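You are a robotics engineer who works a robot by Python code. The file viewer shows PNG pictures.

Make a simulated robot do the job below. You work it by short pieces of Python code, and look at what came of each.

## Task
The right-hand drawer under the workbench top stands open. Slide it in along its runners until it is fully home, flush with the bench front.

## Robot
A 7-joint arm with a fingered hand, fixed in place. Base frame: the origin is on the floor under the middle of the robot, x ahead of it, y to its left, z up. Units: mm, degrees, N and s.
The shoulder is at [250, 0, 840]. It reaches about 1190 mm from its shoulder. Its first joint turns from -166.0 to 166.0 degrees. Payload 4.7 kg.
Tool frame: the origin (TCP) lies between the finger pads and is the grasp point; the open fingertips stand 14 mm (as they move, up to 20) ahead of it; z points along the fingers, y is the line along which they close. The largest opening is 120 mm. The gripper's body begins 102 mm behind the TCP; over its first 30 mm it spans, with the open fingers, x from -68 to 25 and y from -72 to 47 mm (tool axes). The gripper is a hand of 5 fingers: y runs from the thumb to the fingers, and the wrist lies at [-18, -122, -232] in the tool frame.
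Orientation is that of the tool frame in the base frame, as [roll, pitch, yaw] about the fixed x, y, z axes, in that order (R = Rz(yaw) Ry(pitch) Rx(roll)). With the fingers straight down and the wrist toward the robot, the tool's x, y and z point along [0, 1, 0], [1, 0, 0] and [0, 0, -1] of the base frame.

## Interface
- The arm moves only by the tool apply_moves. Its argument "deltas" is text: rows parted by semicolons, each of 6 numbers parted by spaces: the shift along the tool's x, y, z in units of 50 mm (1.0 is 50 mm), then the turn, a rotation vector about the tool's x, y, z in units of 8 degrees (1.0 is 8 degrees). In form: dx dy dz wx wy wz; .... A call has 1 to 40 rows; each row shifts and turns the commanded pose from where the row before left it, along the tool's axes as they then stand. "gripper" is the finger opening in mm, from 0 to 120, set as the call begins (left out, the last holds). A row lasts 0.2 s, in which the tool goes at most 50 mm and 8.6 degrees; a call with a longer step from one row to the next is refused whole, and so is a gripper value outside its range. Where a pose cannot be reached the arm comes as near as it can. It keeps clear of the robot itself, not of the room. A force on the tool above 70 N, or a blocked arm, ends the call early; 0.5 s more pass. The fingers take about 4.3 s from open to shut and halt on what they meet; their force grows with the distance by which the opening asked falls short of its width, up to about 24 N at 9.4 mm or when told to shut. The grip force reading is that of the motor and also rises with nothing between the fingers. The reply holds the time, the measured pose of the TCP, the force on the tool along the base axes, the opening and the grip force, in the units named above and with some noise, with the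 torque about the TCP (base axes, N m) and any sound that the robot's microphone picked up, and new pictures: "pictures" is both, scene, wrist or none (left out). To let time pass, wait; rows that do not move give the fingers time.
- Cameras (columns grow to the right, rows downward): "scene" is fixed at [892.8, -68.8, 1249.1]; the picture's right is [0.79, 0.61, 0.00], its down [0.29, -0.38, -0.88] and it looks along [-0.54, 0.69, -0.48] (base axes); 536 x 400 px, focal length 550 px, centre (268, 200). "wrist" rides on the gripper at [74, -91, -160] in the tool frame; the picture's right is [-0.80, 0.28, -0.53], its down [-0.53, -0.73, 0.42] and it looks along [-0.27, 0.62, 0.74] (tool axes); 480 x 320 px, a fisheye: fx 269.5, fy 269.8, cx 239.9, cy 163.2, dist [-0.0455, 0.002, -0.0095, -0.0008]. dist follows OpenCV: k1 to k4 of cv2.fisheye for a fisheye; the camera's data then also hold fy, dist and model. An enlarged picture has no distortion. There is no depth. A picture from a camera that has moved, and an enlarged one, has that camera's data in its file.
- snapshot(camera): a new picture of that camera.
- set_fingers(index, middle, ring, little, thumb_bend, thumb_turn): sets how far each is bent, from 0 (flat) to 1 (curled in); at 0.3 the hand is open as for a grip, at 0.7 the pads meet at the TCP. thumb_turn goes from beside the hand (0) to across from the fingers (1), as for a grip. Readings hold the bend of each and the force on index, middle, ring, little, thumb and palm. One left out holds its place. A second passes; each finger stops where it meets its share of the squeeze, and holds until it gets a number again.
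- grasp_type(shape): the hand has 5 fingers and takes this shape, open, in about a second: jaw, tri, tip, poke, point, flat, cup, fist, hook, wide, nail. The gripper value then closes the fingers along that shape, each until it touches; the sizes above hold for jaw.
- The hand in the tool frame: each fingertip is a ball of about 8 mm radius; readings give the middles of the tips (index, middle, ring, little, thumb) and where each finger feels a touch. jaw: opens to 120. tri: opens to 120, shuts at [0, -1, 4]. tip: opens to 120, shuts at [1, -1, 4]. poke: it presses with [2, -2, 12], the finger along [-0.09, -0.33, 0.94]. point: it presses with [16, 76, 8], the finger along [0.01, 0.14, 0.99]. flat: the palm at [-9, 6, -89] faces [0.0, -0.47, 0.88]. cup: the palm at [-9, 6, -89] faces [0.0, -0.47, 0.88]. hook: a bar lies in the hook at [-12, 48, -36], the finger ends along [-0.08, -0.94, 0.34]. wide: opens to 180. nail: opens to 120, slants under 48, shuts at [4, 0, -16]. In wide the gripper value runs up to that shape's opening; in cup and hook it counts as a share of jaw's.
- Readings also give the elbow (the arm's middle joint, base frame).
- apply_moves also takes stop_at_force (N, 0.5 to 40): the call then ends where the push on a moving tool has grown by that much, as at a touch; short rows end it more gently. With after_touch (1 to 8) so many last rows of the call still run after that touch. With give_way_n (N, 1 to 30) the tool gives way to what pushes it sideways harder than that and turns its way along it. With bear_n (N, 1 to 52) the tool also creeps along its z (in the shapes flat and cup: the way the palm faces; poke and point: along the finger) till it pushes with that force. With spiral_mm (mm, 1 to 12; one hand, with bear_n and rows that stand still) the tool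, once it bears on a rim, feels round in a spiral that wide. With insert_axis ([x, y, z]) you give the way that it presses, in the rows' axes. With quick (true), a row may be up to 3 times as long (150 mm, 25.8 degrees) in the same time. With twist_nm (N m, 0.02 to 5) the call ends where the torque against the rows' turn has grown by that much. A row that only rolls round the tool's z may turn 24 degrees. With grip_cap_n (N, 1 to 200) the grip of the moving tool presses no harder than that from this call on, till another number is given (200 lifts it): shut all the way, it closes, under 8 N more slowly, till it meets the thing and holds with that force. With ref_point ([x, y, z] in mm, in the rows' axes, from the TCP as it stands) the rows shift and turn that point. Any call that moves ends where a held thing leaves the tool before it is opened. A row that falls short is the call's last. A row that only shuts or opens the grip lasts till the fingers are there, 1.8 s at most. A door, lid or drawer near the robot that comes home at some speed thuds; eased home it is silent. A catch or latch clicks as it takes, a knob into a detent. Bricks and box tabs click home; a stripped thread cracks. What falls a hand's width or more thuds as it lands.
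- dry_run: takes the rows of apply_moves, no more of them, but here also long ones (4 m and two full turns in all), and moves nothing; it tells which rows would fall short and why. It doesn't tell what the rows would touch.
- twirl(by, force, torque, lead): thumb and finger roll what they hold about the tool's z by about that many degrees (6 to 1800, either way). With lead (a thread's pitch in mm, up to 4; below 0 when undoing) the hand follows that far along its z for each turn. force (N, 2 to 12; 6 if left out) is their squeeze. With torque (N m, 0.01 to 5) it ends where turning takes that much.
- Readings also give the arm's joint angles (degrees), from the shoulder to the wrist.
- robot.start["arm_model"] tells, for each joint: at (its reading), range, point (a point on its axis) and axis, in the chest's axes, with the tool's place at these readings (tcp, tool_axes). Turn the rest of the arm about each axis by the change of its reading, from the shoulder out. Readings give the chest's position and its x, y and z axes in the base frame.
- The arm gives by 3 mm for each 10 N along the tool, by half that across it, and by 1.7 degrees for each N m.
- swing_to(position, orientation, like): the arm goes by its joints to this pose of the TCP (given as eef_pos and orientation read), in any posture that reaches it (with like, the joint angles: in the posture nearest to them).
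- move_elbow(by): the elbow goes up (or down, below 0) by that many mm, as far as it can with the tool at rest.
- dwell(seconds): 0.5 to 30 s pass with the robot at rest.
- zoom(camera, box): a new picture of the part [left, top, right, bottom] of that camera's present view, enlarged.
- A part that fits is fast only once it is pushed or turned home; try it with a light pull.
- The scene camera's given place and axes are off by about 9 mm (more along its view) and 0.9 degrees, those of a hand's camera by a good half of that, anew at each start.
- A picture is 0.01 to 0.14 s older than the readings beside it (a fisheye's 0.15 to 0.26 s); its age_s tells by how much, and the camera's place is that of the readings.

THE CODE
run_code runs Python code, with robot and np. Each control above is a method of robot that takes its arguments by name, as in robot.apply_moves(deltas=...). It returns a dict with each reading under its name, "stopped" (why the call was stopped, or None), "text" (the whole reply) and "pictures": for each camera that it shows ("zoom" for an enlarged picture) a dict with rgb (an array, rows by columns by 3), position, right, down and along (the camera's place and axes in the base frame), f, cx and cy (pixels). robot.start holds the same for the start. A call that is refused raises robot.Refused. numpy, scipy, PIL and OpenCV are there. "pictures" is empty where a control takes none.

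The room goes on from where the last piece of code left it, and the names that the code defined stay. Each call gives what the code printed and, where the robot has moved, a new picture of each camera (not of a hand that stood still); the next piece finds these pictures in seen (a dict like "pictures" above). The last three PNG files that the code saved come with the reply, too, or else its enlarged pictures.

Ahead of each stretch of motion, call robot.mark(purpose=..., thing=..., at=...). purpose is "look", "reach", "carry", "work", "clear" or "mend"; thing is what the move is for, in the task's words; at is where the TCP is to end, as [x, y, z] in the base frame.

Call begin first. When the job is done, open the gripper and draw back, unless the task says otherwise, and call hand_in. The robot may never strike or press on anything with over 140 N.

Request:
begin()

```text
The code runs in /workdir/runs/start0.
time_s: 0.0
eef_pos: [611.3, 140.5, 872.3]
orientation: [180.0, 0.1, 90.0]
force: [0.2, 0.4, 0.2]
moment: [0.04, -0.01, 0.02]
grip_width: 119.5
gripper_force: 0.1
shape: jaw
bend: [0.3, 0.3, 0.3, 0.3, 0.3, 0.97]
finger forces: [0.0, 0.1, 0.0, 0.0, 0.0, 0.1]
fingertips: [[6.9, 68.3, 4.1], [-13.2, 68.4, 5.1], [-33.0, 68.8, 0.3], [-50.6, 67.6, -22.1], [0.0, -68.8, 3.3]]
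joint angles: [-27.2, -33.9, 26.6, 128.1, -33.8, 29.6, 52.5]
elbow: [139.1, -54.9, 1290.0]
chest position: [250.4, 0.2, 839.9]
chest axes: [[1.0, 0.0, -0.0001], [0.0, 1.0, 0.0], [0.0001, 0.0, 1.0]]
at 0 s; pictures: scene, wrist
```

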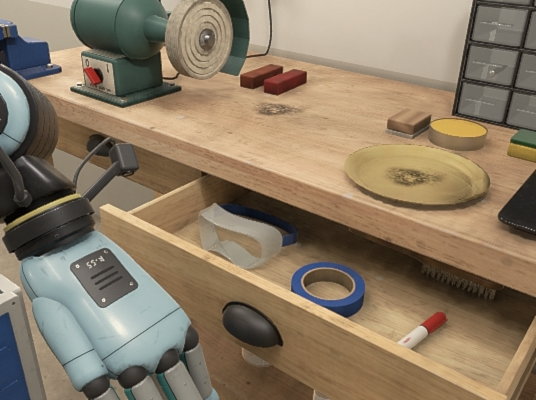

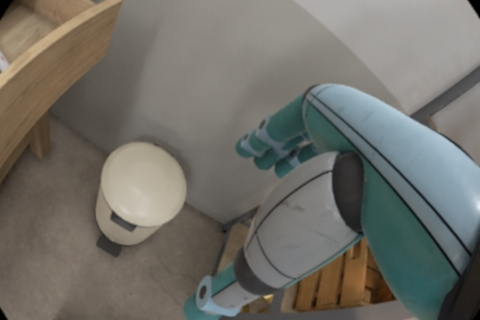

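```python
import pprint
for k,v in robot.start.items():
    if k!='pictures': pprint.pprint((k,v))
for c,p in robot.start['pictures'].items():
    print(c,{k:v for k,v in p.items() if k!='rgb'})
from PIL import Image
s=robot.snapshot(camera='scene')['pictures']['scene']
Image.fromarray(s['rgb']).resize((1608,1200),Image.LANCZOS).save('s.png')
w=robot.snapshot(camera='wrist')['pictures']['wrist']
Image.fromarray(w['rgb']).resize((1440,960),Image.LANCZOS).save('w.png')
```

```text
('stopped', None)
('text',
 'time_s: 0.0\n'
 'eef_pos: [611.3, 140.5, 872.3]\n'
 'orientation: [180.0, 0.1, 90.0]\n'
 'force: [0.2, 0.4, 0.2]\n'
 'moment: [0.04, -0.01, 0.02]\n'
 'grip_width: 119.5\n'
 'gripper_force: 0.1\n'
 'shape: jaw\n'
 'bend: [0.3, 0.3, 0.3, 0.3, 0.3, 0.97]\n'
 'finger forces: [0.0, 0.1, 0.0, 0.0, 0.0, 0.1]\n'
 'fingertips: [[6.9, 68.3, 4.1], [-13.2, 68.4, 5.1], [-33.0, 68.8, 0.3], '
 '[-50.6, 67.6, -22.1], [0.0, -68.8, 3.3]]\n'
 'joint angles: [-27.2, -33.9, 26.6, 128.1, -33.8, 29.6, 52.5]\n'
 'elbow: [139.1, -54.9, 1290.0]\n'
 'chest position: [250.4, 0.2, 839.9]\n'
 'chest axes: [[1.0, 0.0, -0.0001], [0.0, 1.0, 0.0], [0.0001, 0.0, 1.0]]')
('time_s', 0.0)
('eef_pos', [611.3, 140.5, 872.3])
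('orientation', [180.0, 0.1, 90.0])
('force', [0.2, 0.4, 0.2])
('moment', [0.04, -0.01, 0.02])
('grip_width', 119.5)
('gripper_force', 0.1)
('shape', 'jaw')
('bend', [0.3, 0.3, 0.3, 0.3, 0.3, 0.97])
('finger forces', [0.0, 0.1, 0.0, 0.0, 0.0, 0.1])
('fingertips',
 [[6.9, 68.3, 4.1],
  [-13.2, 68.4, 5.1],
  [-33.0, 68.8, 0.3],
  [-50.6, 67.6, -22.1],
  [0.0, -68.8, 3.3]])
('joint angles', [-27.2, -33.9, 26.6, 128.1, -33.8, 29.6, 52.5])
('elbow', [139.1, -54.9, 1290.0])
('chest position', [250.4, 0.2, 839.9])
('chest axes', [[1.0, 0.0, -0.0001], [0.0, 1.0, 0.0], [0.0001, 0.0, 1.0]])
('arm_model',
 {'at': [-27.22, -33.85, 26.57, 128.15, -33.79, 29.63, 52.51],
  'axis': [[0.0001, 0.0, -1.0],
           [-0.4573, 0.8893, 0.0],
           [-0.4573, 0.8893, 0.0],
           [-0.4573, 0.8893, 0.0],
           [0.7634, 0.3926, -0.513],
           [-0.6338, 0.6086, -0.4774],
           [0.6018, 0.0003, -0.7986]],
  'point': [[-0.1, 0.0, -159.9],
            [-0.1, 0.0, 0.1],
            [-120.9, -62.1, 202.6],
            [-110.8, -57.0, 449.8],
            [14.2, 7.3, 415.3],
            [238.6, 122.7, 264.5],
            [280.8, 122.8, 208.5]],
  'range': [[-164.0, 164.0],
            [-84.0, 118.0],
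            [-26.0, 95.0],
            [2.0, 147.0],
            [-164.0, 164.0],
            [-115.0, 115.0],
            [-172.0, 172.0]],
  'slides': [False, False, False, False, False, False, False],
  'tcp': [361.1, 140.7, 32.2],
  'tool_axes': [[-0.0002, 1.0, 0.0002],
                [1.0, 0.0002, 0.0],
                [0.0, 0.0002, -1.0]]})
scene {'position': array([ 892.8,  -68.8, 1249.1]), 'right': array([0.7895, 0.6137, 0.    ]), 'down': array([ 0.2931, -0.3771, -0.8786]), 'along': array([-0.5392,  0.6937, -0.4776]), 'f': 549.5, 'cx': 268.0, 'cy': 200.0, 'age_s': 0.048}
wrist {'position': array([ 521.5,  214.3, 1032.2]), 'right': array([ 0.2797, -0.8043,  0.5243]), 'down': array([-0.7335, -0.5314, -0.4238]), 'along': array([ 0.6194, -0.266 , -0.7386]), 'f': 269.5, 'cx': 239.9, 'cy': 163.2, 'fy': 269.8, 'dist': array([-0.0455,  0.002 , -0.0095, -0.0008]), 'model': 'fisheye', 'age_s': 0.206}
at 0 s; pictures: s.png, w.png
```

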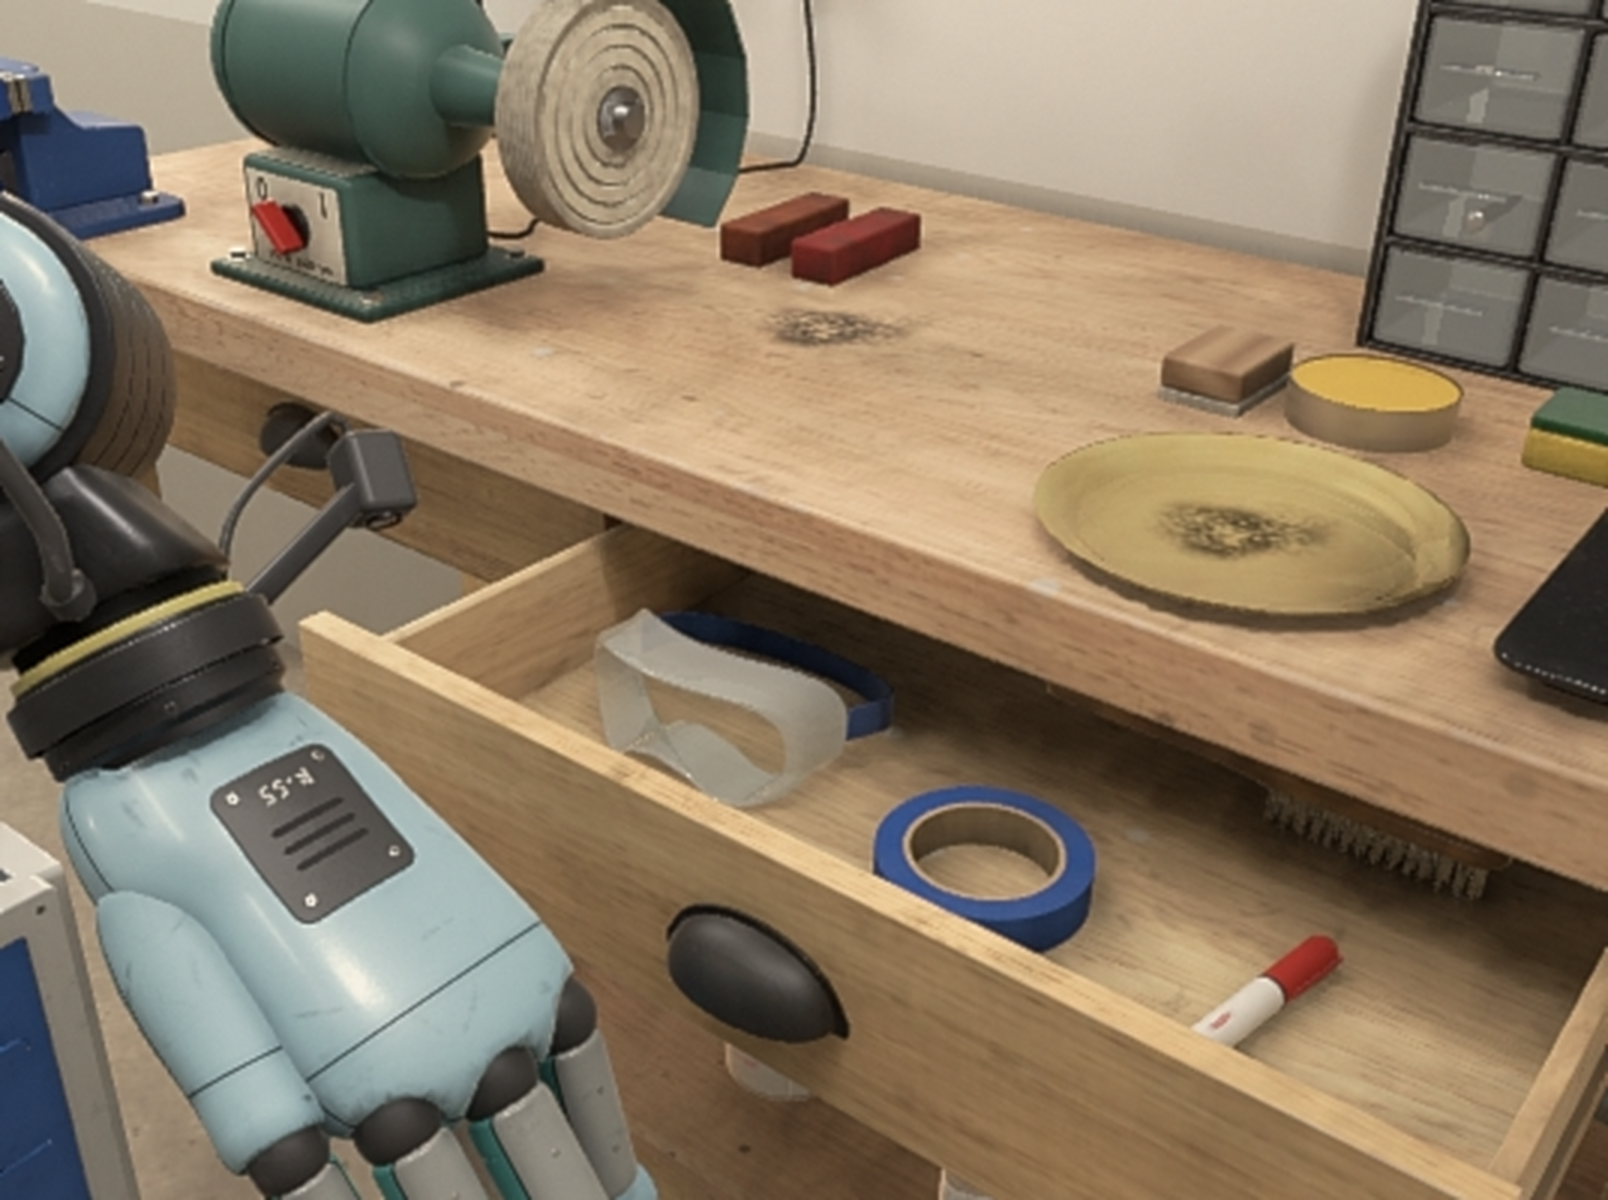

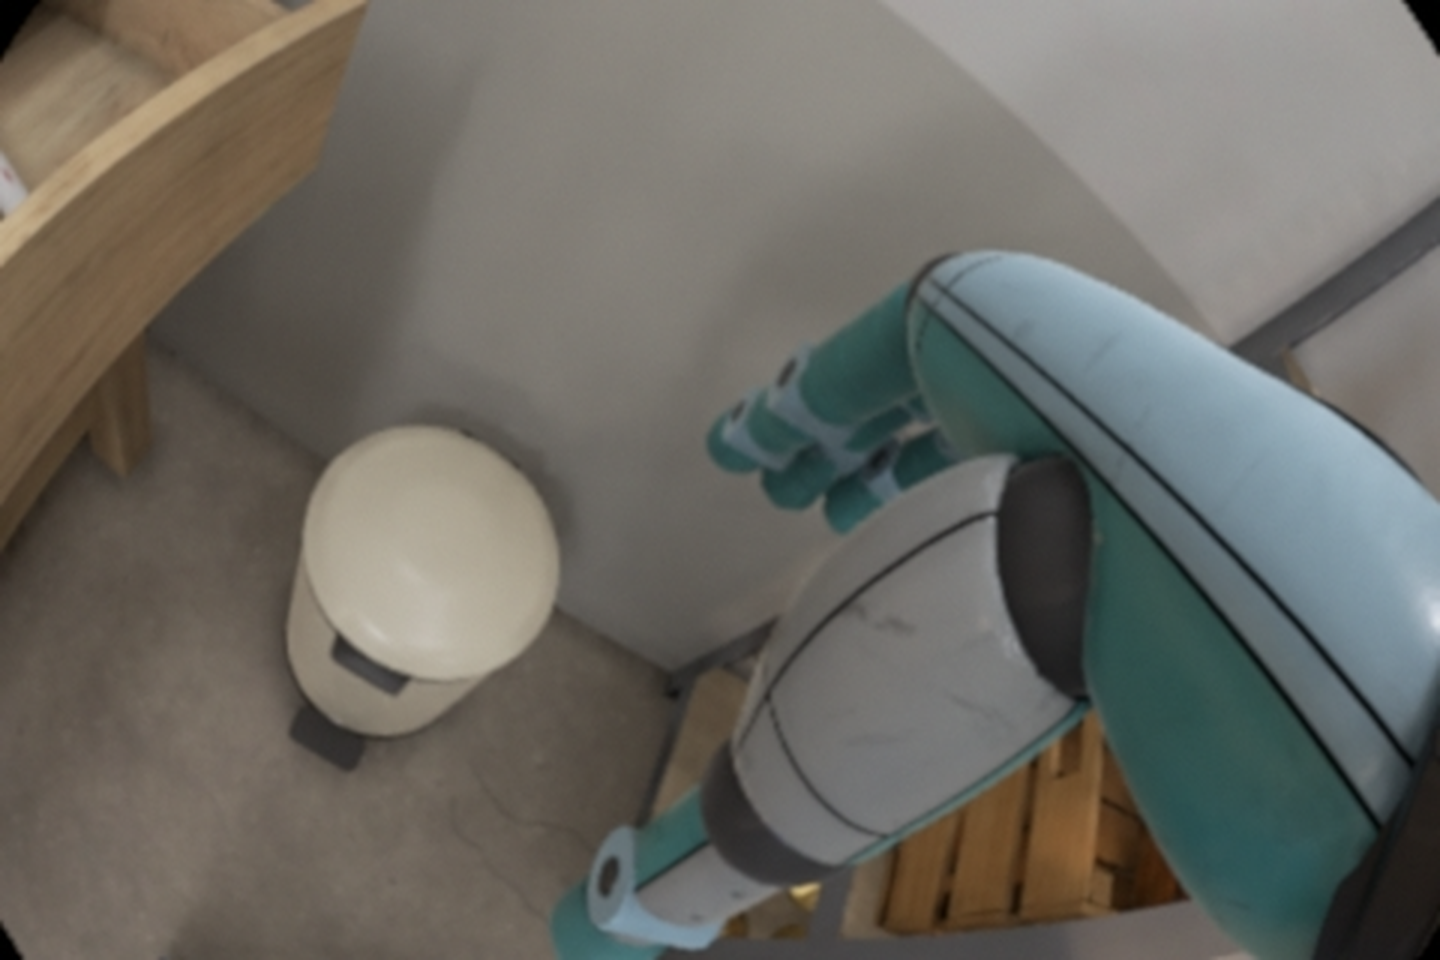

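```python
Z={}
for n,(c,b) in dict(a=('scene',[80,150,260,285]),b=('scene',[200,260,380,395]),c=('wrist',[0,0,160,160])).items():
    r=robot.zoom(camera=c,box=b); p=r['pictures']['zoom']; Z[n]=p
    print(n,p['rgb'].shape,{k:v for k,v in p.items() if k!='rgb'})
    Image.fromarray(p['rgb']).save(n+'.png')
```

```text
a (400, 536, 3) {'position': array([ 892.8,  -68.8, 1249.1]), 'right': array([0.7895, 0.6137, 0.    ]), 'down': array([ 0.2931, -0.3771, -0.8786]), 'along': array([-0.5392,  0.6937, -0.4776]), 'f': 1628.1, 'cx': 558.4, 'cy': 148.1, 'age_s': 0.048}
b (400, 536, 3) {'position': array([ 892.8,  -68.8, 1249.1]), 'right': array([0.7895, 0.6137, 0.    ]), 'down': array([ 0.2931, -0.3771, -0.8786]), 'along': array([-0.5392,  0.6937, -0.4776]), 'f': 1628.1, 'cx': 202.8, 'cy': -177.8, 'age_s': 0.048}
c (480, 480, 3) {'position': array([ 521.5,  214.3, 1032.2]), 'right': array([ 0.2797, -0.8043,  0.5243]), 'down': array([-0.7335, -0.5314, -0.4238]), 'along': array([ 0.6194, -0.266 , -0.7386]), 'f': 225.1, 'cx': 482.5, 'cy': 482.5, 'age_s': 0.206}
at 0 s; pictures: a.png, b.png, c.png
```

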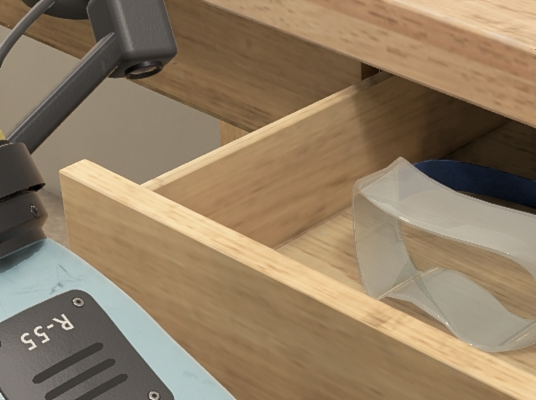

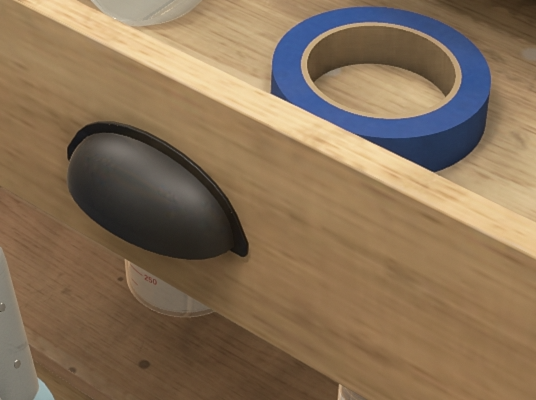

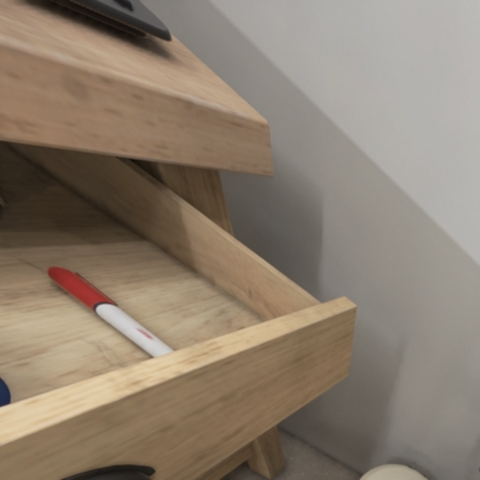

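```python
import cv2
def ray(p,u,v):
    if p.get('model')=='fisheye':
        K=np.array([[p['f'],0,p['cx']],[0,p['fy'],p['cy']],[0,0,1]])
        x,y=cv2.fisheye.undistortPoints(np.array([[[u,v]]],float),K,np.array(p['dist'],float))[0,0]
    else:
        x=(u-p['cx'])/p['f']; y=(v-p['cy'])/p['f']
    d=x*np.array(p['right'])+y*np.array(p['down'])+np.array(p['along'])
    return np.array(p['position']),d/np.linalg.norm(d)
def tri(*rs):
    A=np.zeros((3,3));b=np.zeros(3)
    for o,d in rs:
        M=np.eye(3)-np.outer(d,d);A+=M;b+=M@o
    X=np.linalg.solve(A,b)
    return X.round(1),[round(np.linalg.norm(np.cross(X-o,d)),1) for o,d in rs]
def hit(r,ax,val):
    o,d=r; return (o+d*(val-o[ax])/d[ax]).round(1)
S=lambda u,v: ray(s,u/3,v/3)
c=Z['c']
print('marker tip',tri(S(1328,945),ray(c,52,272)))
print('marker cap end',tri(S(1275,985),ray(c,104,309)))
print('marker logo',tri(S(1220,1021),ray(c,146,334)))
print('handle right end',tri(ray(Z['b'],246,253),ray(c,153,472)))
def plane(r1,r2):
    n=np.cross(r1[1],r2[1]);n/=np.linalg.norm(n);return n,n@r1[0]
def line(p1,p2):
    d=np.cross(p1[0],p2[0]);d/=np.linalg.norm(d)
    return d,[np.linalg.solve(np.array([p1[0],p2[0],[1,0,0]]),[p1[1],p2[1],x]).round(1) for x in (300,550,800)]
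print('front top outer edge',line(plane(S(302,623),S(1420,1200)),plane(ray(c,0,445),ray(c,356,306))))
print('bench top edge',line(plane(S(150,282),S(1608,812)),plane(ray(c,0,45),ray(c,268,124))))
print('bench low edge',line(plane(S(178,347),S(1608,892)),plane(ray(c,0,141),ray(c,273,175))))
for z in (880,900,920):
    print(z,hit(S(302,623),2,z),hit(S(1420,1200),2,z),hit(ray(c,0,445),2,z),hit(ray(c,356,306),2,z))
    print(' side',hit(S(385,636),2,z-10),hit(S(620,526),2,z-10))
```

```text
marker tip (array([702.1, 617.8, 707.1]), [np.float64(14.6), np.float64(14.6)])
marker cap end (array([695.1, 569.1, 708.5]), [np.float64(12.8), np.float64(12.8)])
marker logo (array([688.9, 520.1, 718.1]), [np.float64(13.5), np.float64(13.5)])
handle right end (array([568. , 393.5, 727.5]), [np.float64(11.1), np.float64(11.1)])
front top outer edge (array([-0.96338122, -0.17390861,  0.20408923]), [array([300. , 617.3, 566. ]), array([550. , 662.4, 513.1]), array([800. , 707.5, 460.1])])
bench top edge (array([ 0.99483045, -0.09452572,  0.03711163]), [array([300. , 458.7, 931.1]), array([550. , 434.9, 940.4]), array([800. , 411.2, 949.7])])
bench low edge (array([ 0.98926814, -0.12670189,  0.07276799]), [array([300. , 437.7, 910.4]), array([550. , 405.7, 928.8]), array([800. , 373.7, 947.2])])
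880 [308.5 309.1 880. ] [829.1 294.9 880. ] [533.6 345.7 880. ] [746.7 345.2 880. ]
 side [333.1 335.2 870. ] [338.7 486.8 870. ]
900 [340.1 288.6 900. ] [832.6 275.2 900. ] [532.  328.4 900. ] [717.1 328.  900. ]
 side [362.6 313.9 890. ] [367.9 457.5 890. ]
920 [371.8 268.2 920. ] [836.  255.5 920. ] [530.4 311.1 920. ] [687.5 310.8 920. ]
 side [392.1 292.6 910. ] [397.1 428.2 910. ]
at 0 s; pictures: none, as the robot has not moved
```

```python
for n,(cn,b) in dict(d=('scene',[356,220,536,400]),e=('scene',[30,90,230,240]),f=('wrist',[0,60,130,260])).items():
    r=robot.zoom(camera=cn,box=b); p=r['pictures']['zoom']; Z[n]=p
    print(n,p['rgb'].shape,{k:v for k,v in p.items() if k in('f','cx','cy')})
    im=Image.fromarray(p['rgb']); im.resize((im.width*2,im.height*2),Image.LANCZOS).save(n+'.png')
```

```text
d (400, 536, 3) {'f': 1221.1, 'cx': -59.6, 'cy': -44.4}
e (400, 536, 3) {'f': 1465.3, 'cx': 636.0, 'cy': 293.3}
f (480, 480, 3) {'f': 381.0, 'cx': 613.4, 'cy': 249.5}
at 0 s; pictures: d.png, e.png, f.png
```

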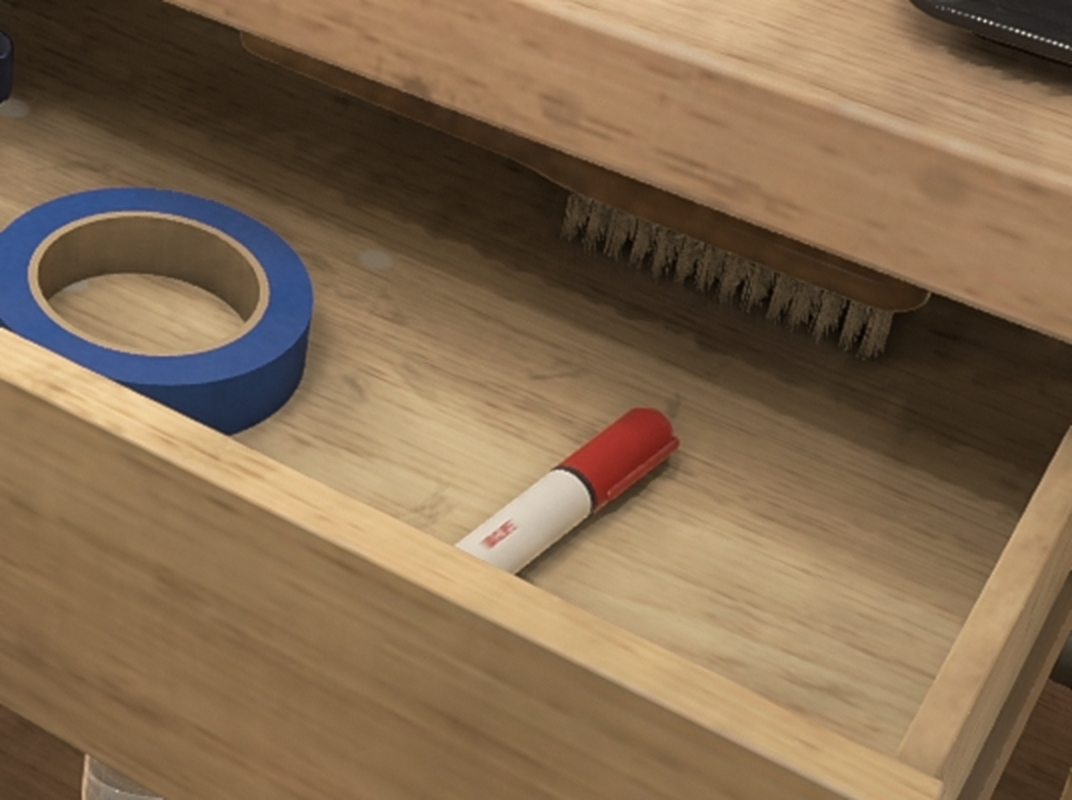

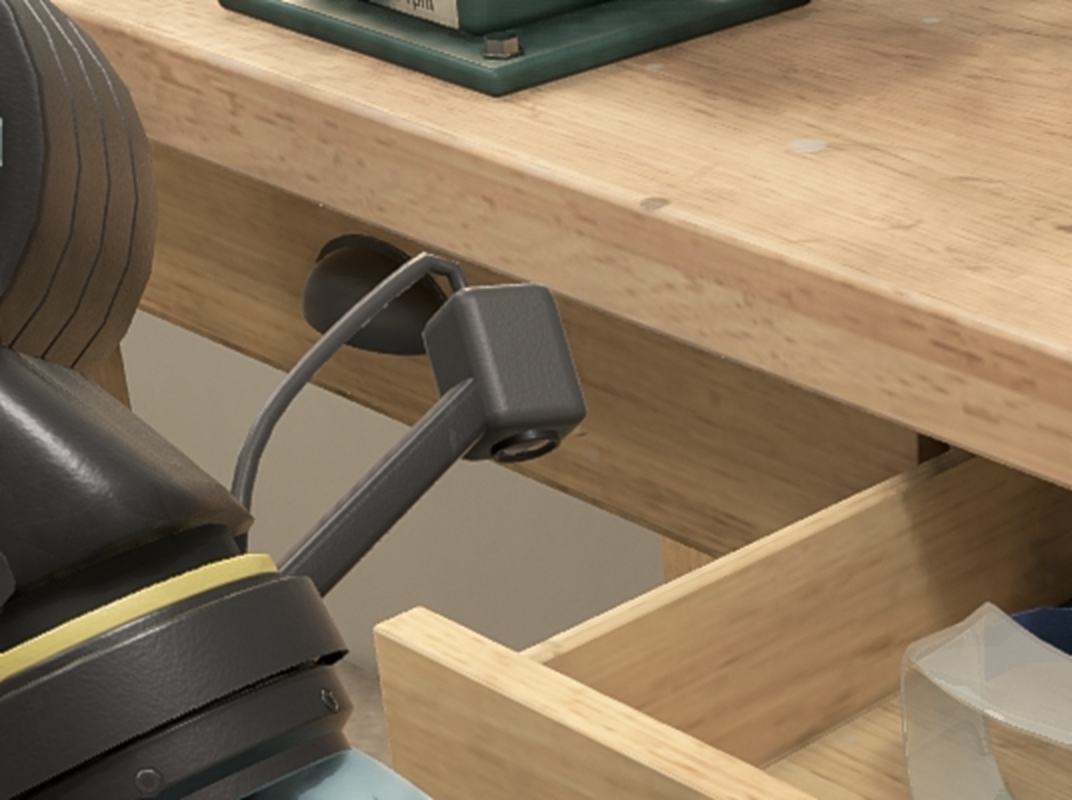

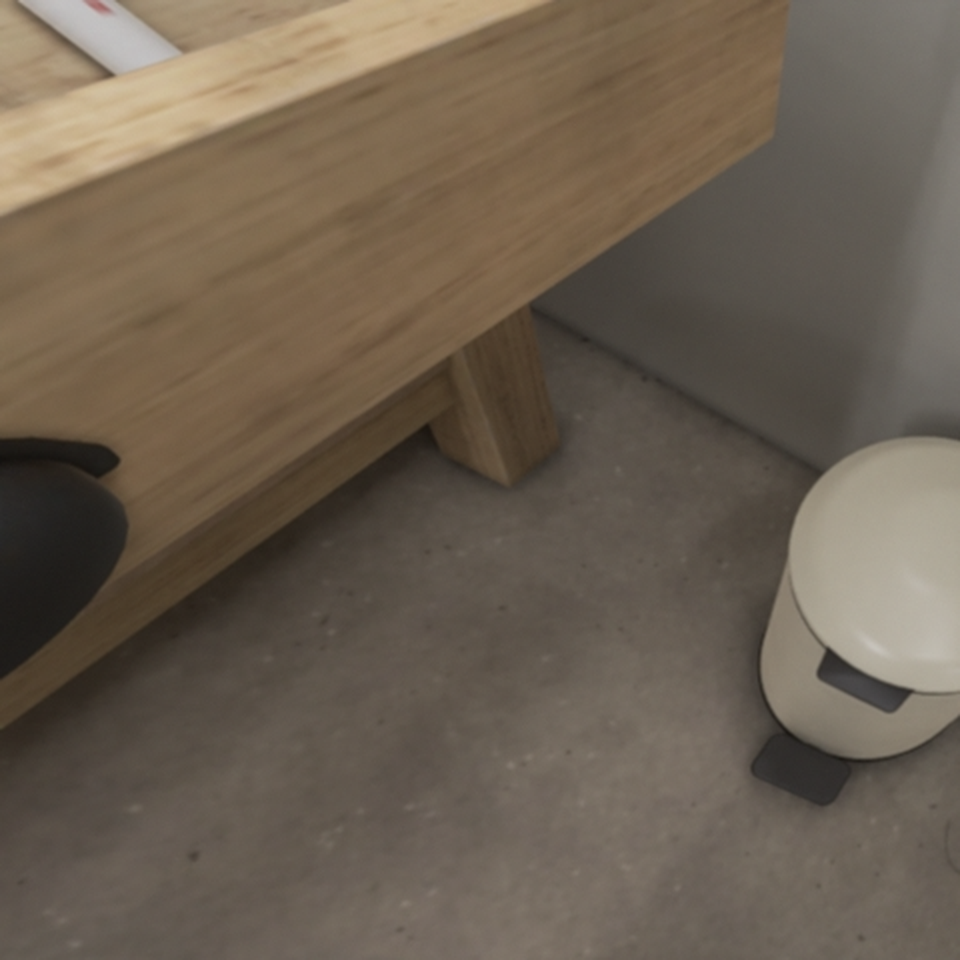

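```python
from scipy.spatial.transform import Rotation as Rot
def proj(p,X):
    d=np.array(X,float)-p['position']
    x,y,z=d@p['right'],d@p['down'],d@p['along']
    return np.array([p['cx']+p['f']*x/z,p['cy']+p['f']*y/z])
print('lens',proj(Z['e'],w['position'])*2)
R0=Rot.from_euler('xyz',robot.start['orientation'],degrees=True).as_matrix();P0=np.array(robot.start['eef_pos'])
print('foot',hit(ray(Z['f'],510/2,488/2),2,0),hit(ray(Z['f'],560/2,445/2),2,0),hit(ray(Z['f'],442/2,453/2),2,0))
for n,(cn,b) in dict(g=('wrist',[160,110,370,320]),h=('wrist',[0,0,130,100])).items():
    r=robot.zoom(camera=cn,box=b); p=r['pictures']['zoom']; Z[n]=p
    print(n,p['rgb'].shape,{k:v for k,v in p.items() if k in('f','cx','cy')})
    im=cv2.resize(p['rgb'],None,fx=2,fy=2,interpolation=cv2.INTER_CUBIC)
    for t in robot.start['fingertips']:
        X=P0+R0@t;u=proj(p,X)*2
        cv2.circle(im,tuple(int(a) for a in u),int(2*8*p['f']/np.linalg.norm(X-p['position'])),(255,0,0),1)
    Image.fromarray(im).save(n+'.png')
Image.fromarray(cv2.resize(Z['c']['rgb'],None,fx=2,fy=2,interpolation=cv2.INTER_CUBIC)).save('c2.png')
```

```text
lens [572.41170717 440.02572603]
foot [830.5 633.9   0. ] [898.7 634.7   0. ] [830.9 704.    0. ]
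g (480, 480, 3) {'f': 486.5, 'cx': 173.5, 'cy': 109.0}
h (480, 480, 3) {'f': 254.2, 'cx': 545.0, 'cy': 545.0}
at 0 s; pictures: g.png, h.png, c2.png
```

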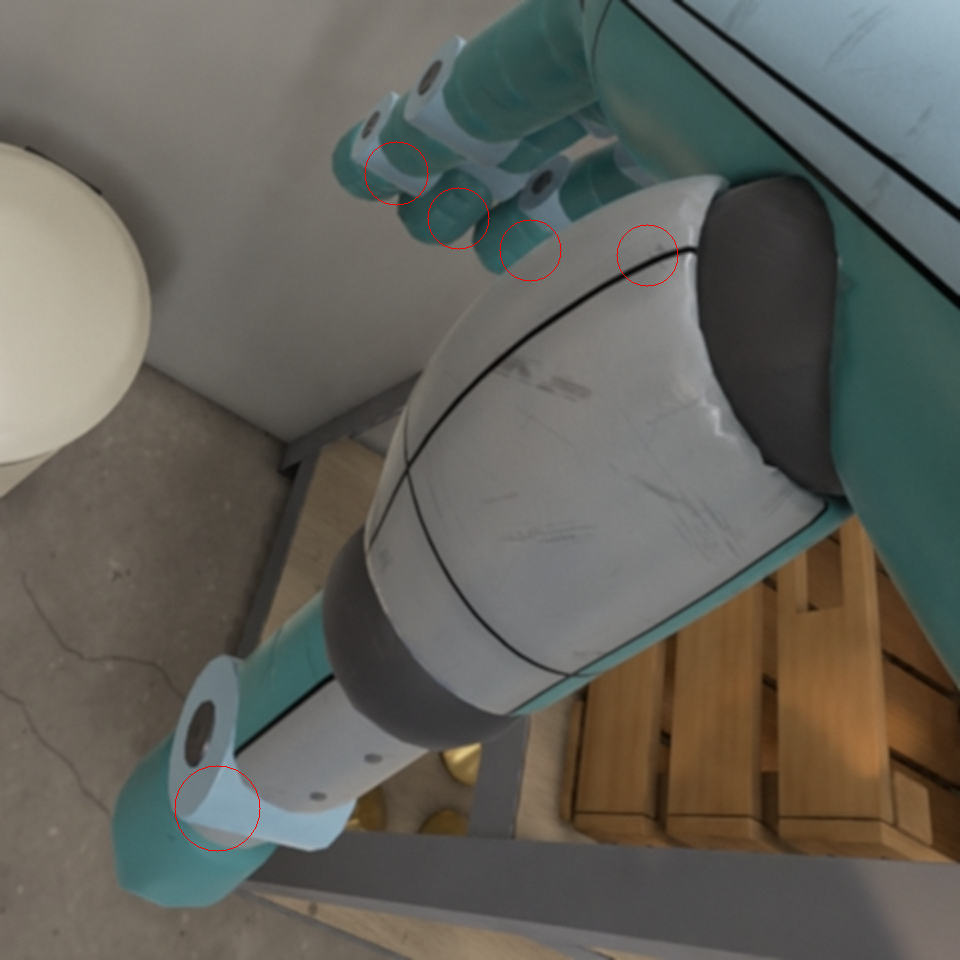

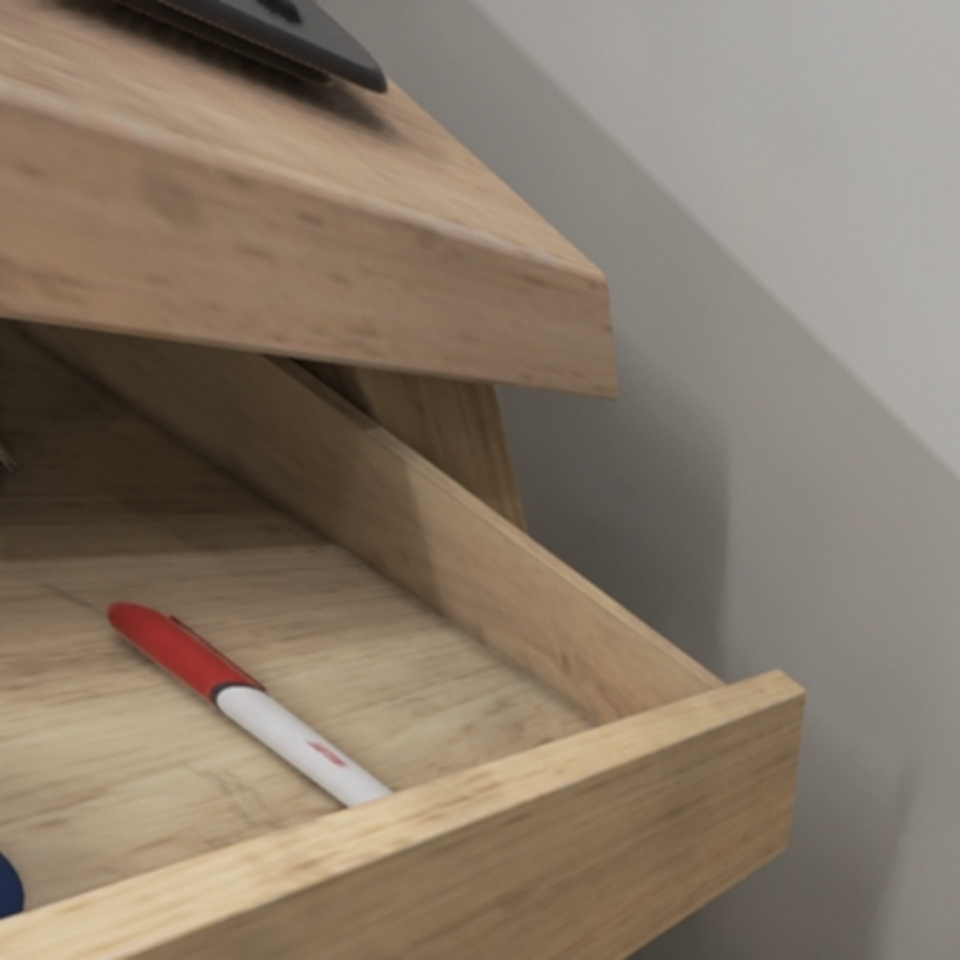

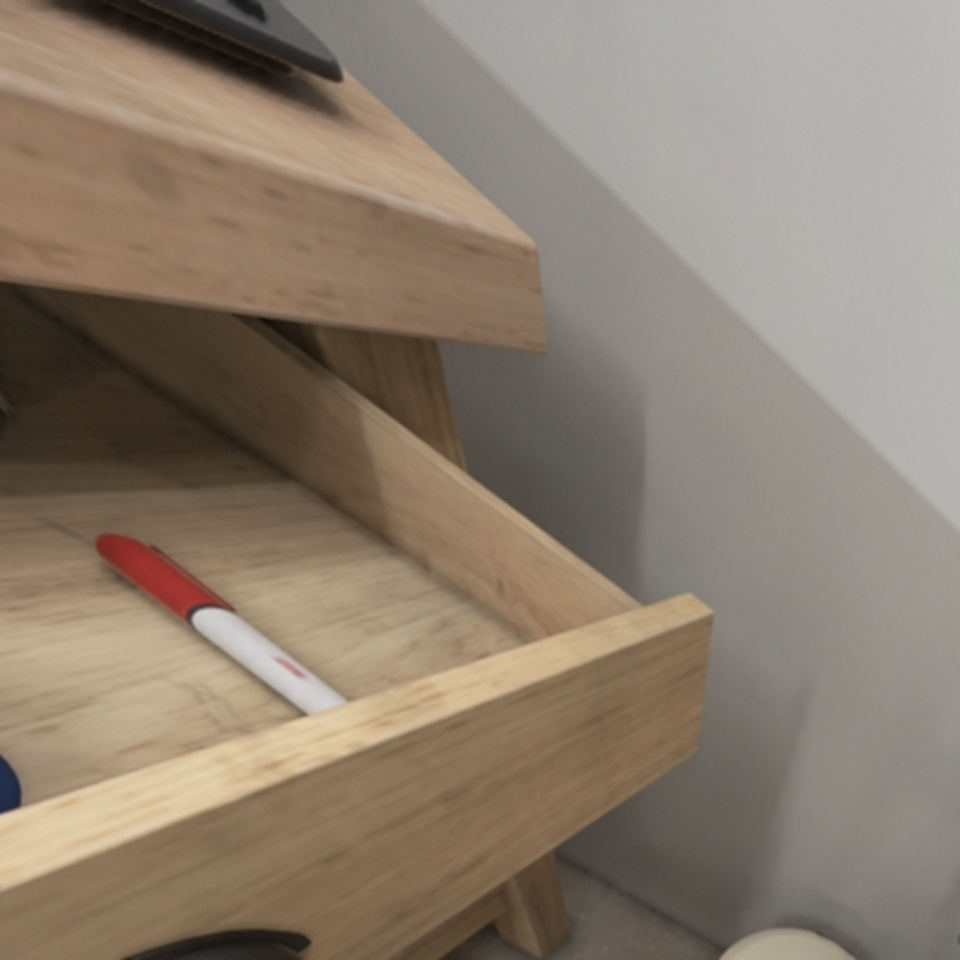

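```python
from scipy.optimize import least_squares
names=['yaw','yf','zt','zb','xl','xr','th','yb','zbt','zbl','xbr','hx1','hx0','hz','kx','kz','mx','my','mz','lx','ly','lw','zs','xsl','xsr','yh']
x0=dict(yaw=0,yf=380,zt=830,zb=720,xl=250,xr=800,th=18,yb=580,zbt=880,zbl=835,xbr=950,hx1=570,hx0=470,hz=760,kx=700,kz=860,mx=700,my=480,mz=750,lx=830,ly=630,lw=70,zs=820,xsl=270,xsr=790,yh=620)
def cam(p,e):
    R=Rot.from_rotvec(np.radians(e[3:])).as_matrix()
    q=dict(p);q['position']=p['position']+e[:3]
    for k in('right','down','along'):q[k]=R@p[k]
    return q
Z['s']=s
def res(v,verbose=False):
    es,ew=v[:6],v[6:12];m=dict(zip(names,v[12:]));g=type('o',(),m)
    Rb=Rot.from_euler('z',g.yaw,degrees=True).as_matrix();C=np.array([550,400,0.])
    B=lambda x,y,z:C+Rb@(np.array([x,y,z])-C)
    def rr(n,u,vv,sc): return ray(cam(Z[n],ew if n in 'cfgh' else es),u/sc,vv/sc)
    out=[]
    def P(X,n,u,vv,sc,sig=0.1):
        o,d=rr(n,u,vv,sc);t=X-o;t/=np.linalg.norm(t);e=np.degrees(np.cross(d,t))/sig;out.extend(e)
        if verbose:print('P',n,u,vv,np.linalg.norm(e).round(1))
    def L(X,ax,n,pts,sc,sig=0.1):
        for u,vv in pts:
            o,d=rr(n,u,vv,sc);nn=np.cross(X-o,Rb[:,ax]);nn/=np.linalg.norm(nn);e=np.degrees(nn@d)/sig;out.append(e)
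            if verbose:print('L',n,u,vv,round(e,1))
    P(B(g.xl,g.yf,g.zt),'e',375,629,2);P(B(g.xl,g.yf+g.th,g.zt),'e',418,606,2)
    P(B(g.xr,g.yf+g.th,g.zt),'d',941,785,2);P(B(g.xr,g.yf+g.th,g.zt),'h',779,670,2)
    P(B(g.xr,g.yf,g.zt),'h',806,692,2);P(B(g.xr,g.yf,g.zb),'h',787,848,2);P(B(g.xr,g.yf,g.zb),'f',775,134,2)
    L(B(0,g.yf,g.zt),0,'d',[(0,378),(838,800)],2);L(B(0,g.yf,g.zt),0,'c',[(0,890)],2);L(B(0,g.yf,g.zt),0,'f',[(0,215)],2)
    L(B(0,g.yf+g.th,g.zt),0,'d',[(0,328)],2);L(B(0,g.yf+g.th,g.zt),0,'h',[(0,920)],2)
    L(B(0,g.yf,g.zb),0,'b',[(0,186),(338,383)],1);L(B(0,g.yf,g.zb),0,'f',[(530,302)],2)
    L(B(0,g.yh,g.zb),0,'e',[(140,308),(712,556)],2)
    P(B(g.xbr,g.yb,g.zbl),'h',618,399,2);P(B(g.xbr,g.yb,g.zbt),'h',606,279,2,0.2)
    L(B(0,g.yb,g.zbl),0,'h',[(0,318)],2);L(B(0,g.yb,g.zbl),0,'e',[(152,140),(1072,487)],2);L(B(0,g.yb,g.zbl),0,'d',[(170,0),(1072,343)],2)
    L(B(0,g.yb,g.zbt),0,'h',[(0,90)],2,.3);L(B(0,g.yb,g.zbt),0,'e',[(110,8),(1072,358)],2,.3);L(B(0,g.yb,g.zbt),0,'d',[(530,0),(1072,182)],2,.3)
    P(B(g.kx,g.yb,g.kz),'d',940,187,2,.2);P(B(g.kx,g.yb,g.kz),'h',176,200,2,.2)
    P(B(g.mx,g.my,g.mz),'d',498,533,2);P(B(g.mx,g.my,g.mz),'h',327,755,2)
    P(B(g.hx1,g.yf-2,g.hz),'b',246,255,1,.2);P(B(g.hx1,g.yf-2,g.hz),'f',119,463,2,.2);P(B(g.hx0,g.yf-2,g.hz),'b',68,160,1,.2)
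    P(B(g.lx,g.ly,0),'f',510,488,2,.2);P(B(g.lx+g.lw,g.ly,0),'f',560,445,2,.2);P(B(g.lx,g.ly+g.lw,0),'f',442,453,2,.2)
    L(B(g.lx+g.lw,g.ly,0),2,'h',[(495,386),(526,528)],2,.2)
    L(B(g.xsl,0,g.zs),1,'e',[(520,651),(950,450)],2);L(B(g.xsr,0,g.zs),1,'h',[(724,683),(300,365)],2)
    L(B(g.xl,g.yf,0),2,'e',[(391,765)],2)
    P(w['position']+ew[:3],'e',527,448,2,.4)
    for t,(u,vv) in zip(robot.start['fingertips'][:3],[(367,163),(434,210),(508,240)]): P(P0+R0@t,'g',u,vv,2,.8)
    out.extend(es[:3]/7);out.extend(es[3:]/.7);out.extend(ew[:3]/4);out.extend(ew[3:]/.45)
    return np.array(out)
v0=np.r_[np.zeros(12),[x0[n] for n in names]]
sol=least_squares(res,v0,loss='soft_l1',f_scale=2)
sd=np.sqrt(np.diag(np.linalg.pinv(sol.jac.T@sol.jac)))
print(sol.x[:12].round(2),sol.cost)
print({n:(float(round(a,1)),float(round(b,1))) for n,a,b in zip(names,sol.x[12:],sd[12:])})
_=res(sol.x,True)
```

```text
[ 0.73  4.25  4.04  1.24 -0.42  0.05 -0.   -4.44  0.06 -0.34 -0.3  -0.24] 11.378777316450078
{'yaw': (-0.3, 0.4), 'yf': (393.8, 4.4), 'zt': (816.4, 4.8), 'zb': (694.1, 6.6), 'xl': (194.9, 7.6), 'xr': (844.8, 5.6), 'th': (18.3, 0.7), 'yb': (595.1, 8.3), 'zbt': (872.2, 5.1), 'zbl': (823.5, 5.6), 'xbr': (958.8, 8.6), 'hx1': (573.0, 3.4), 'hx0': (467.5, 5.4), 'hz': (738.7, 6.3), 'kx': (779.2, 5.3), 'kz': (859.1, 5.2), 'mx': (692.2, 4.1), 'my': (526.6, 7.1), 'mz': (724.1, 7.0), 'lx': (836.3, 6.6), 'ly': (623.0, 5.0), 'lw': (70.0, 3.2), 'zs': (298.1, 7.1), 'xsl': (-535.2, 11.2), 'xsr': (1475.6, 10.9), 'yh': (648.4, 9.0)}
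P e 375 629 0.7
P e 418 606 0.7
P d 941 785 0.2
P h 779 670 0.7
P h 806 692 0.7
P h 787 848 0.9
P f 775 134 1.2
L d 0 378 0.2
L d 838 800 1.0
L c 0 890 -0.2
L f 0 215 0.0
L d 0 328 0.0
L h 0 920 -0.9
L b 0 186 0.1
L b 338 383 -0.4
L f 530 302 1.1
L e 140 308 0.0
L e 712 556 -0.0
P h 618 399 0.3
P h 606 279 0.4
L h 0 318 0.5
L e 152 140 0.1
L e 1072 487 -0.2
L d 170 0 -0.3
L d 1072 343 0.0
L h 0 90 -0.1
L e 110 8 -0.8
L e 1072 358 0.2
L d 530 0 0.0
L d 1072 182 -0.3
P d 940 187 0.4
P h 176 200 0.2
P d 498 533 0.4
P h 327 755 0.2
P b 246 255 0.8
P f 119 463 0.3
P b 68 160 0.0
P f 510 488 0.1
P f 560 445 0.5
P f 442 453 0.0
L h 495 386 0.3
L h 526 528 -0.0
L e 520 651 0.1
L e 950 450 -0.1
L h 724 683 0.3
L h 300 365 -0.4
L e 391 765 -0.2
P e 527 448 2.7
P g 367 163 0.5
P g 434 210 0.1
P g 508 240 0.1
at 0 s; pictures: none, as the robot has not moved
```

```python
es,ew=sol.x[:6],sol.x[6:12]
SC=lambda n,u,v,sc=1: ray(cam(Z[n],es),u/sc,v/sc)
print('left handle end',hit(SC('e',317,262,2),2,738.7))
gb=hit(SC('a',492,351),2,708);print('goggle bottom',gb,'top',hit(SC('s',790,700,3),1,gb[1]))
gb=hit(SC('a',368,295),2,708);print('goggle bottom L',gb,'top',hit(SC('a',355,185),1,gb[1]))
print('floor corner',hit(SC('a',280,246),0,222))
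print('left drawer right end',[hit(SC('e',918,445,2),1,y) for y in (610,623,635,648)])
def rows_for(P,R,poses):
    out=[]
    for p,r in poses:
        d=R.T@(p-P)/50; wv=np.degrees(Rot.from_matrix(R.T@r).as_rotvec())/8
        out.append(' '.join('%.4f'%a for a in np.r_[d,wv]));P,R=p,r
    return '; '.join(out)
Rg=Rot.from_euler('x',75,degrees=True).as_matrix()@np.array([[0,1,0],[1,0,0],[0,0,-1.]])
Pg=np.array([620,358,752.])
N=19
rv=Rot.from_matrix(Rg@R0.T).as_rotvec()
sm=lambda t:3*t*t-2*t**3
Pc=np.array([617,270,765.])
poses=[]
for i in range(1,N+1):
    t=sm(i/N)
    poses.append(((1-t)**2*P0+2*t*(1-t)*Pc+t*t*Pg,Rot.from_rotvec(rv*t).as_matrix()@R0))
reach=rows_for(P0,R0,poses)
full=rows_for(P0,R0,poses+[(Pg+[0,d,0],Rg) for d in range(30,301,30)])
print(robot.dry_run(deltas=full)['text'])
for nm,t in dict(cam=[74,-91,-160],wrist=[-18,-122,-232],knuck=[28,40,-60],little=[-68,30,-60]).items(): print(nm,(Pg+Rg@t).round(),(np.array([620,635,752])+Rg@t).round())
```

```text
left handle end [-241.7  681.   738.7]
goggle bottom [392.  533.9 708. ] top [429.2 533.9 793. ]
goggle bottom L [295.5 531.2 708. ] top [288.6 531.2 782.4]
floor corner [222.  528.5 715.7]
left drawer right end [array([219.4, 610. , 808.7]), array([206.4, 623. , 800.2]), array([194.4, 635. , 792.3]), array([181.4, 648. , 783.7])]
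would fall short: row 23, 24, 25, 26, 27, 28, 29 (row 23: joint 3, 5 at its end (1 is at the shoulder); short by 32.0 mm and 1.0 degrees; another posture of the arm reaches the last pose)
fingertips at the last pose, as now bent (base frame): [[688.0, 665.0, 759.0], [688.0, 660.0, 739.0], [689.0, 650.0, 721.0], [687.0, 625.0, 709.0], [551.0, 662.0, 752.0]]
cam [529. 223. 865.] [529. 500. 865.]
wrist [498. 129. 795.] [498. 406. 795.]
knuck [660. 307. 795.] [660. 584. 795.]
little [650. 282. 702.] [650. 559. 702.]
at 0 s; pictures: scene, wrist
```

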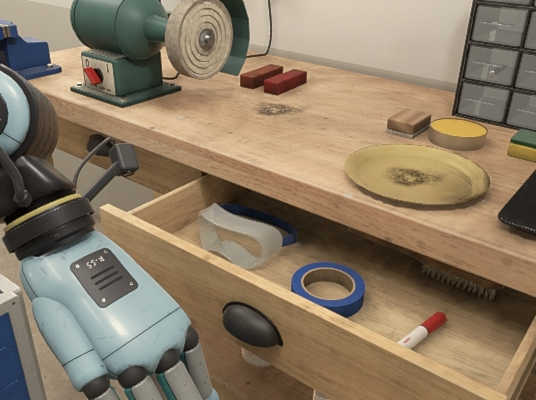

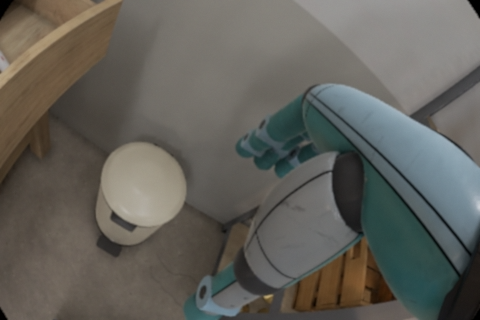

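```python
Rd=np.array([[0,1,0],[1,0,0],[0,0,-1.]])
def goalR(slope,roll,yaw=0):
    return (Rot.from_euler('z',yaw,degrees=True)*Rot.from_euler('x',90-slope,degrees=True)*Rot.from_euler('z',roll,degrees=True)).as_matrix()@Rd
def path(Rg,Pg,Pc,N=19):
    rv=Rot.from_matrix(Rg@R0.T).as_rotvec();ps=[]
    for i in range(1,N+1):
        t=sm(i/N)
        ps.append(((1-t)**2*P0+2*t*(1-t)*Pc+t*t*Pg,Rot.from_rotvec(rv*t).as_matrix()@R0))
    return ps
am=robot.start['arm_model'];CH=np.array([250.4,0.2,839.9])
def fk(q):
    R=np.eye(3);t=np.zeros(3);pts=[];axs=[]
    for a,p,q0,qi in zip(am['axis'],am['point'],am['at'],q):
        a=np.array(a);p=np.array(p);pts.append(R@p+t+CH);axs.append(R@a)
        Ri=Rot.from_rotvec(a*np.radians(qi-q0)).as_matrix()
        t=R@(p-Ri@p)+t;R=R@Ri
    return R@am['tcp']+t+CH,R@np.array(am['tool_axes']).T,pts,axs
def track(q,ps):
    q=np.array(q,float);out=[]
    for p,r in ps:
        for _ in range(12):
            P,R,pts,axs=fk(q)
            J=np.array([np.r_[np.cross(a,P-c)/300,a] for a,c in zip(axs,pts)]).T
            e=np.r_[(p-P)/300,Rot.from_matrix(r@R.T).as_rotvec()]
            q+=np.degrees(J.T@np.linalg.solve(J@J.T+1e-4*np.eye(6),e))*.6
        out.append(q.copy())
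    return np.array(out)
np.set_printoptions(suppress=True,linewidth=170)
for sl,ro,ya in [(15,0,0),(25,0,0),(30,0,0),(15,30,0),(20,45,0),(15,60,0),(20,60,0),(15,90,0),(25,90,0),(20,75,-10)]:
    R_=goalR(sl,ro,ya);ps=path(R_,Pg,Pc)+[(Pg+[0,d,0],R_) for d in range(30,301,30)]
    Q=track(am['at'],ps)
    print((sl,ro,ya),'turn',np.degrees(Rot.from_matrix(R_@R0.T).magnitude()).round(),Q[18].round(),Q[-1].round(),'minj6',np.abs(Q[:,5]).min().round())
    print('    tips fwd',[float((R_@t)[1].round(1)) for t in ([7,8,5],[-13,8,5],[-33,9,0],[0,-10,4])],'cam',(R_@[74,-91,-160]+[620,635,752]).round(),'wrist',(R_@[-18,-122,-232]+[620,635,752]).round())
    print('   ',robot.dry_run(deltas=rows_for(P0,R0,ps))['text'].split('\n')[0])
```

```text
(15, 0, 0) turn 75.0 [ -28. -131.  132.  111.  111.   26.  -38.] [ -60. -220.  190.  138.   55.  -10.   28.] minj6 1.0
    tips fwd [6.6, 1.5, -8.5, 3.9] cam [529. 500. 865.] wrist [498. 406. 795.]
    would fall short: row 23, 24, 25, 26, 27, 28, 29 (row 23: joint 3, 5 at its end (1 is at the shoulder); short by 32.0 mm and 1.0 degrees; another posture of the arm reaches the last pose)
(25, 0, 0) turn 65.0 [-29.   9.  24. 143. -21. -66.  76.] [-61.  26.  15. 116.  13. -48.  69.] minj6 5.0
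    tips fwd [7.5, -1.0, -13.9, 3.6] cam [529. 521. 887.] wrist [498. 417. 834.]
    every row is in reach
(30, 0, 0) turn 60.0 [-31.  -7.  40. 132. -21. -53.  76.] [-61.  14.  33. 104.  18. -39.  62.] minj6 0.0
    tips fwd [7.8, -2.2, -16.5, 3.5] cam [529. 533. 896.] wrist [498. 425. 852.]
    every row is in reach
(15, 30, 0) turn 80.0 [ -23.   28.   24.  139.  -37. -103.   51.] [-57.  38.  13. 117.  -2. -83.  57.] minj6 1.0
    tips fwd [7.4, 3.0, -6.2, 2.6] cam [504. 485. 811.] wrist [523. 391. 738.]
    every row is in reach
(20, 45, 0) turn 82.0 [-20.   9.  50. 120. -45. -97.  42.] [-54.  23.  41.  99. -11. -80.  45.] minj6 1.0
    tips fwd [8.3, 3.5, -5.8, 1.3] cam [503. 481. 795.] wrist [546. 383. 738.]
    every row is in reach
(15, 60, 0) turn 93.0 [ -18.    3.   67.  105.  -53. -104.   35.] [-51.  19.  56.  84. -19. -88.  37.] minj6 5.0
    tips fwd [7.5, 4.9, -2.3, 1.6] cam [510. 470. 753.] wrist [575. 381. 701.]
    every row is in reach
(20, 60, 0) turn 90.0 [-17.   3.  62. 109. -54. -99.  34.] [-51.  18.  52.  88. -21. -83.  36.] minj6 4.0
    tips fwd [8.3, 4.8, -3.0, 0.8] cam [510. 470. 767.] wrist [575. 378. 724.]
    every row is in reach
(15, 90, 0) turn 112.0 [ -15.  -10.   90.   79.  -68. -105.   21.] [-46.  11.  79.  58. -40. -88.  22.] minj6 3.0
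    tips fwd [6.9, 6.9, 2.3, 1.3] cam [546. 457. 706.] wrist [638. 379. 694.]
    every row is in reach
(25, 90, 0) turn 107.0 [-14.  -1.  68.  97. -73. -98.  16.] [-46.  15.  59.  77. -44. -81.  20.] minj6 4.0
    tips fwd [7.9, 7.9, 3.8, -0.6] cam [546. 452. 737.] wrist [638. 373. 739.]
    every row is in reach
(20, 75, -10) turn 93.0 [-19. -55. 121.  78. -50. -83.  43.] [-52. -15. 117.  31. -20. -62.  30.] minj6 2.0
    tips fwd [8.7, 3.6, -5.9, 0.9] cam [496. 480. 742.] wrist [561. 382. 716.]
    every row is in reach
at 0 s; pictures: scene, wrist
```

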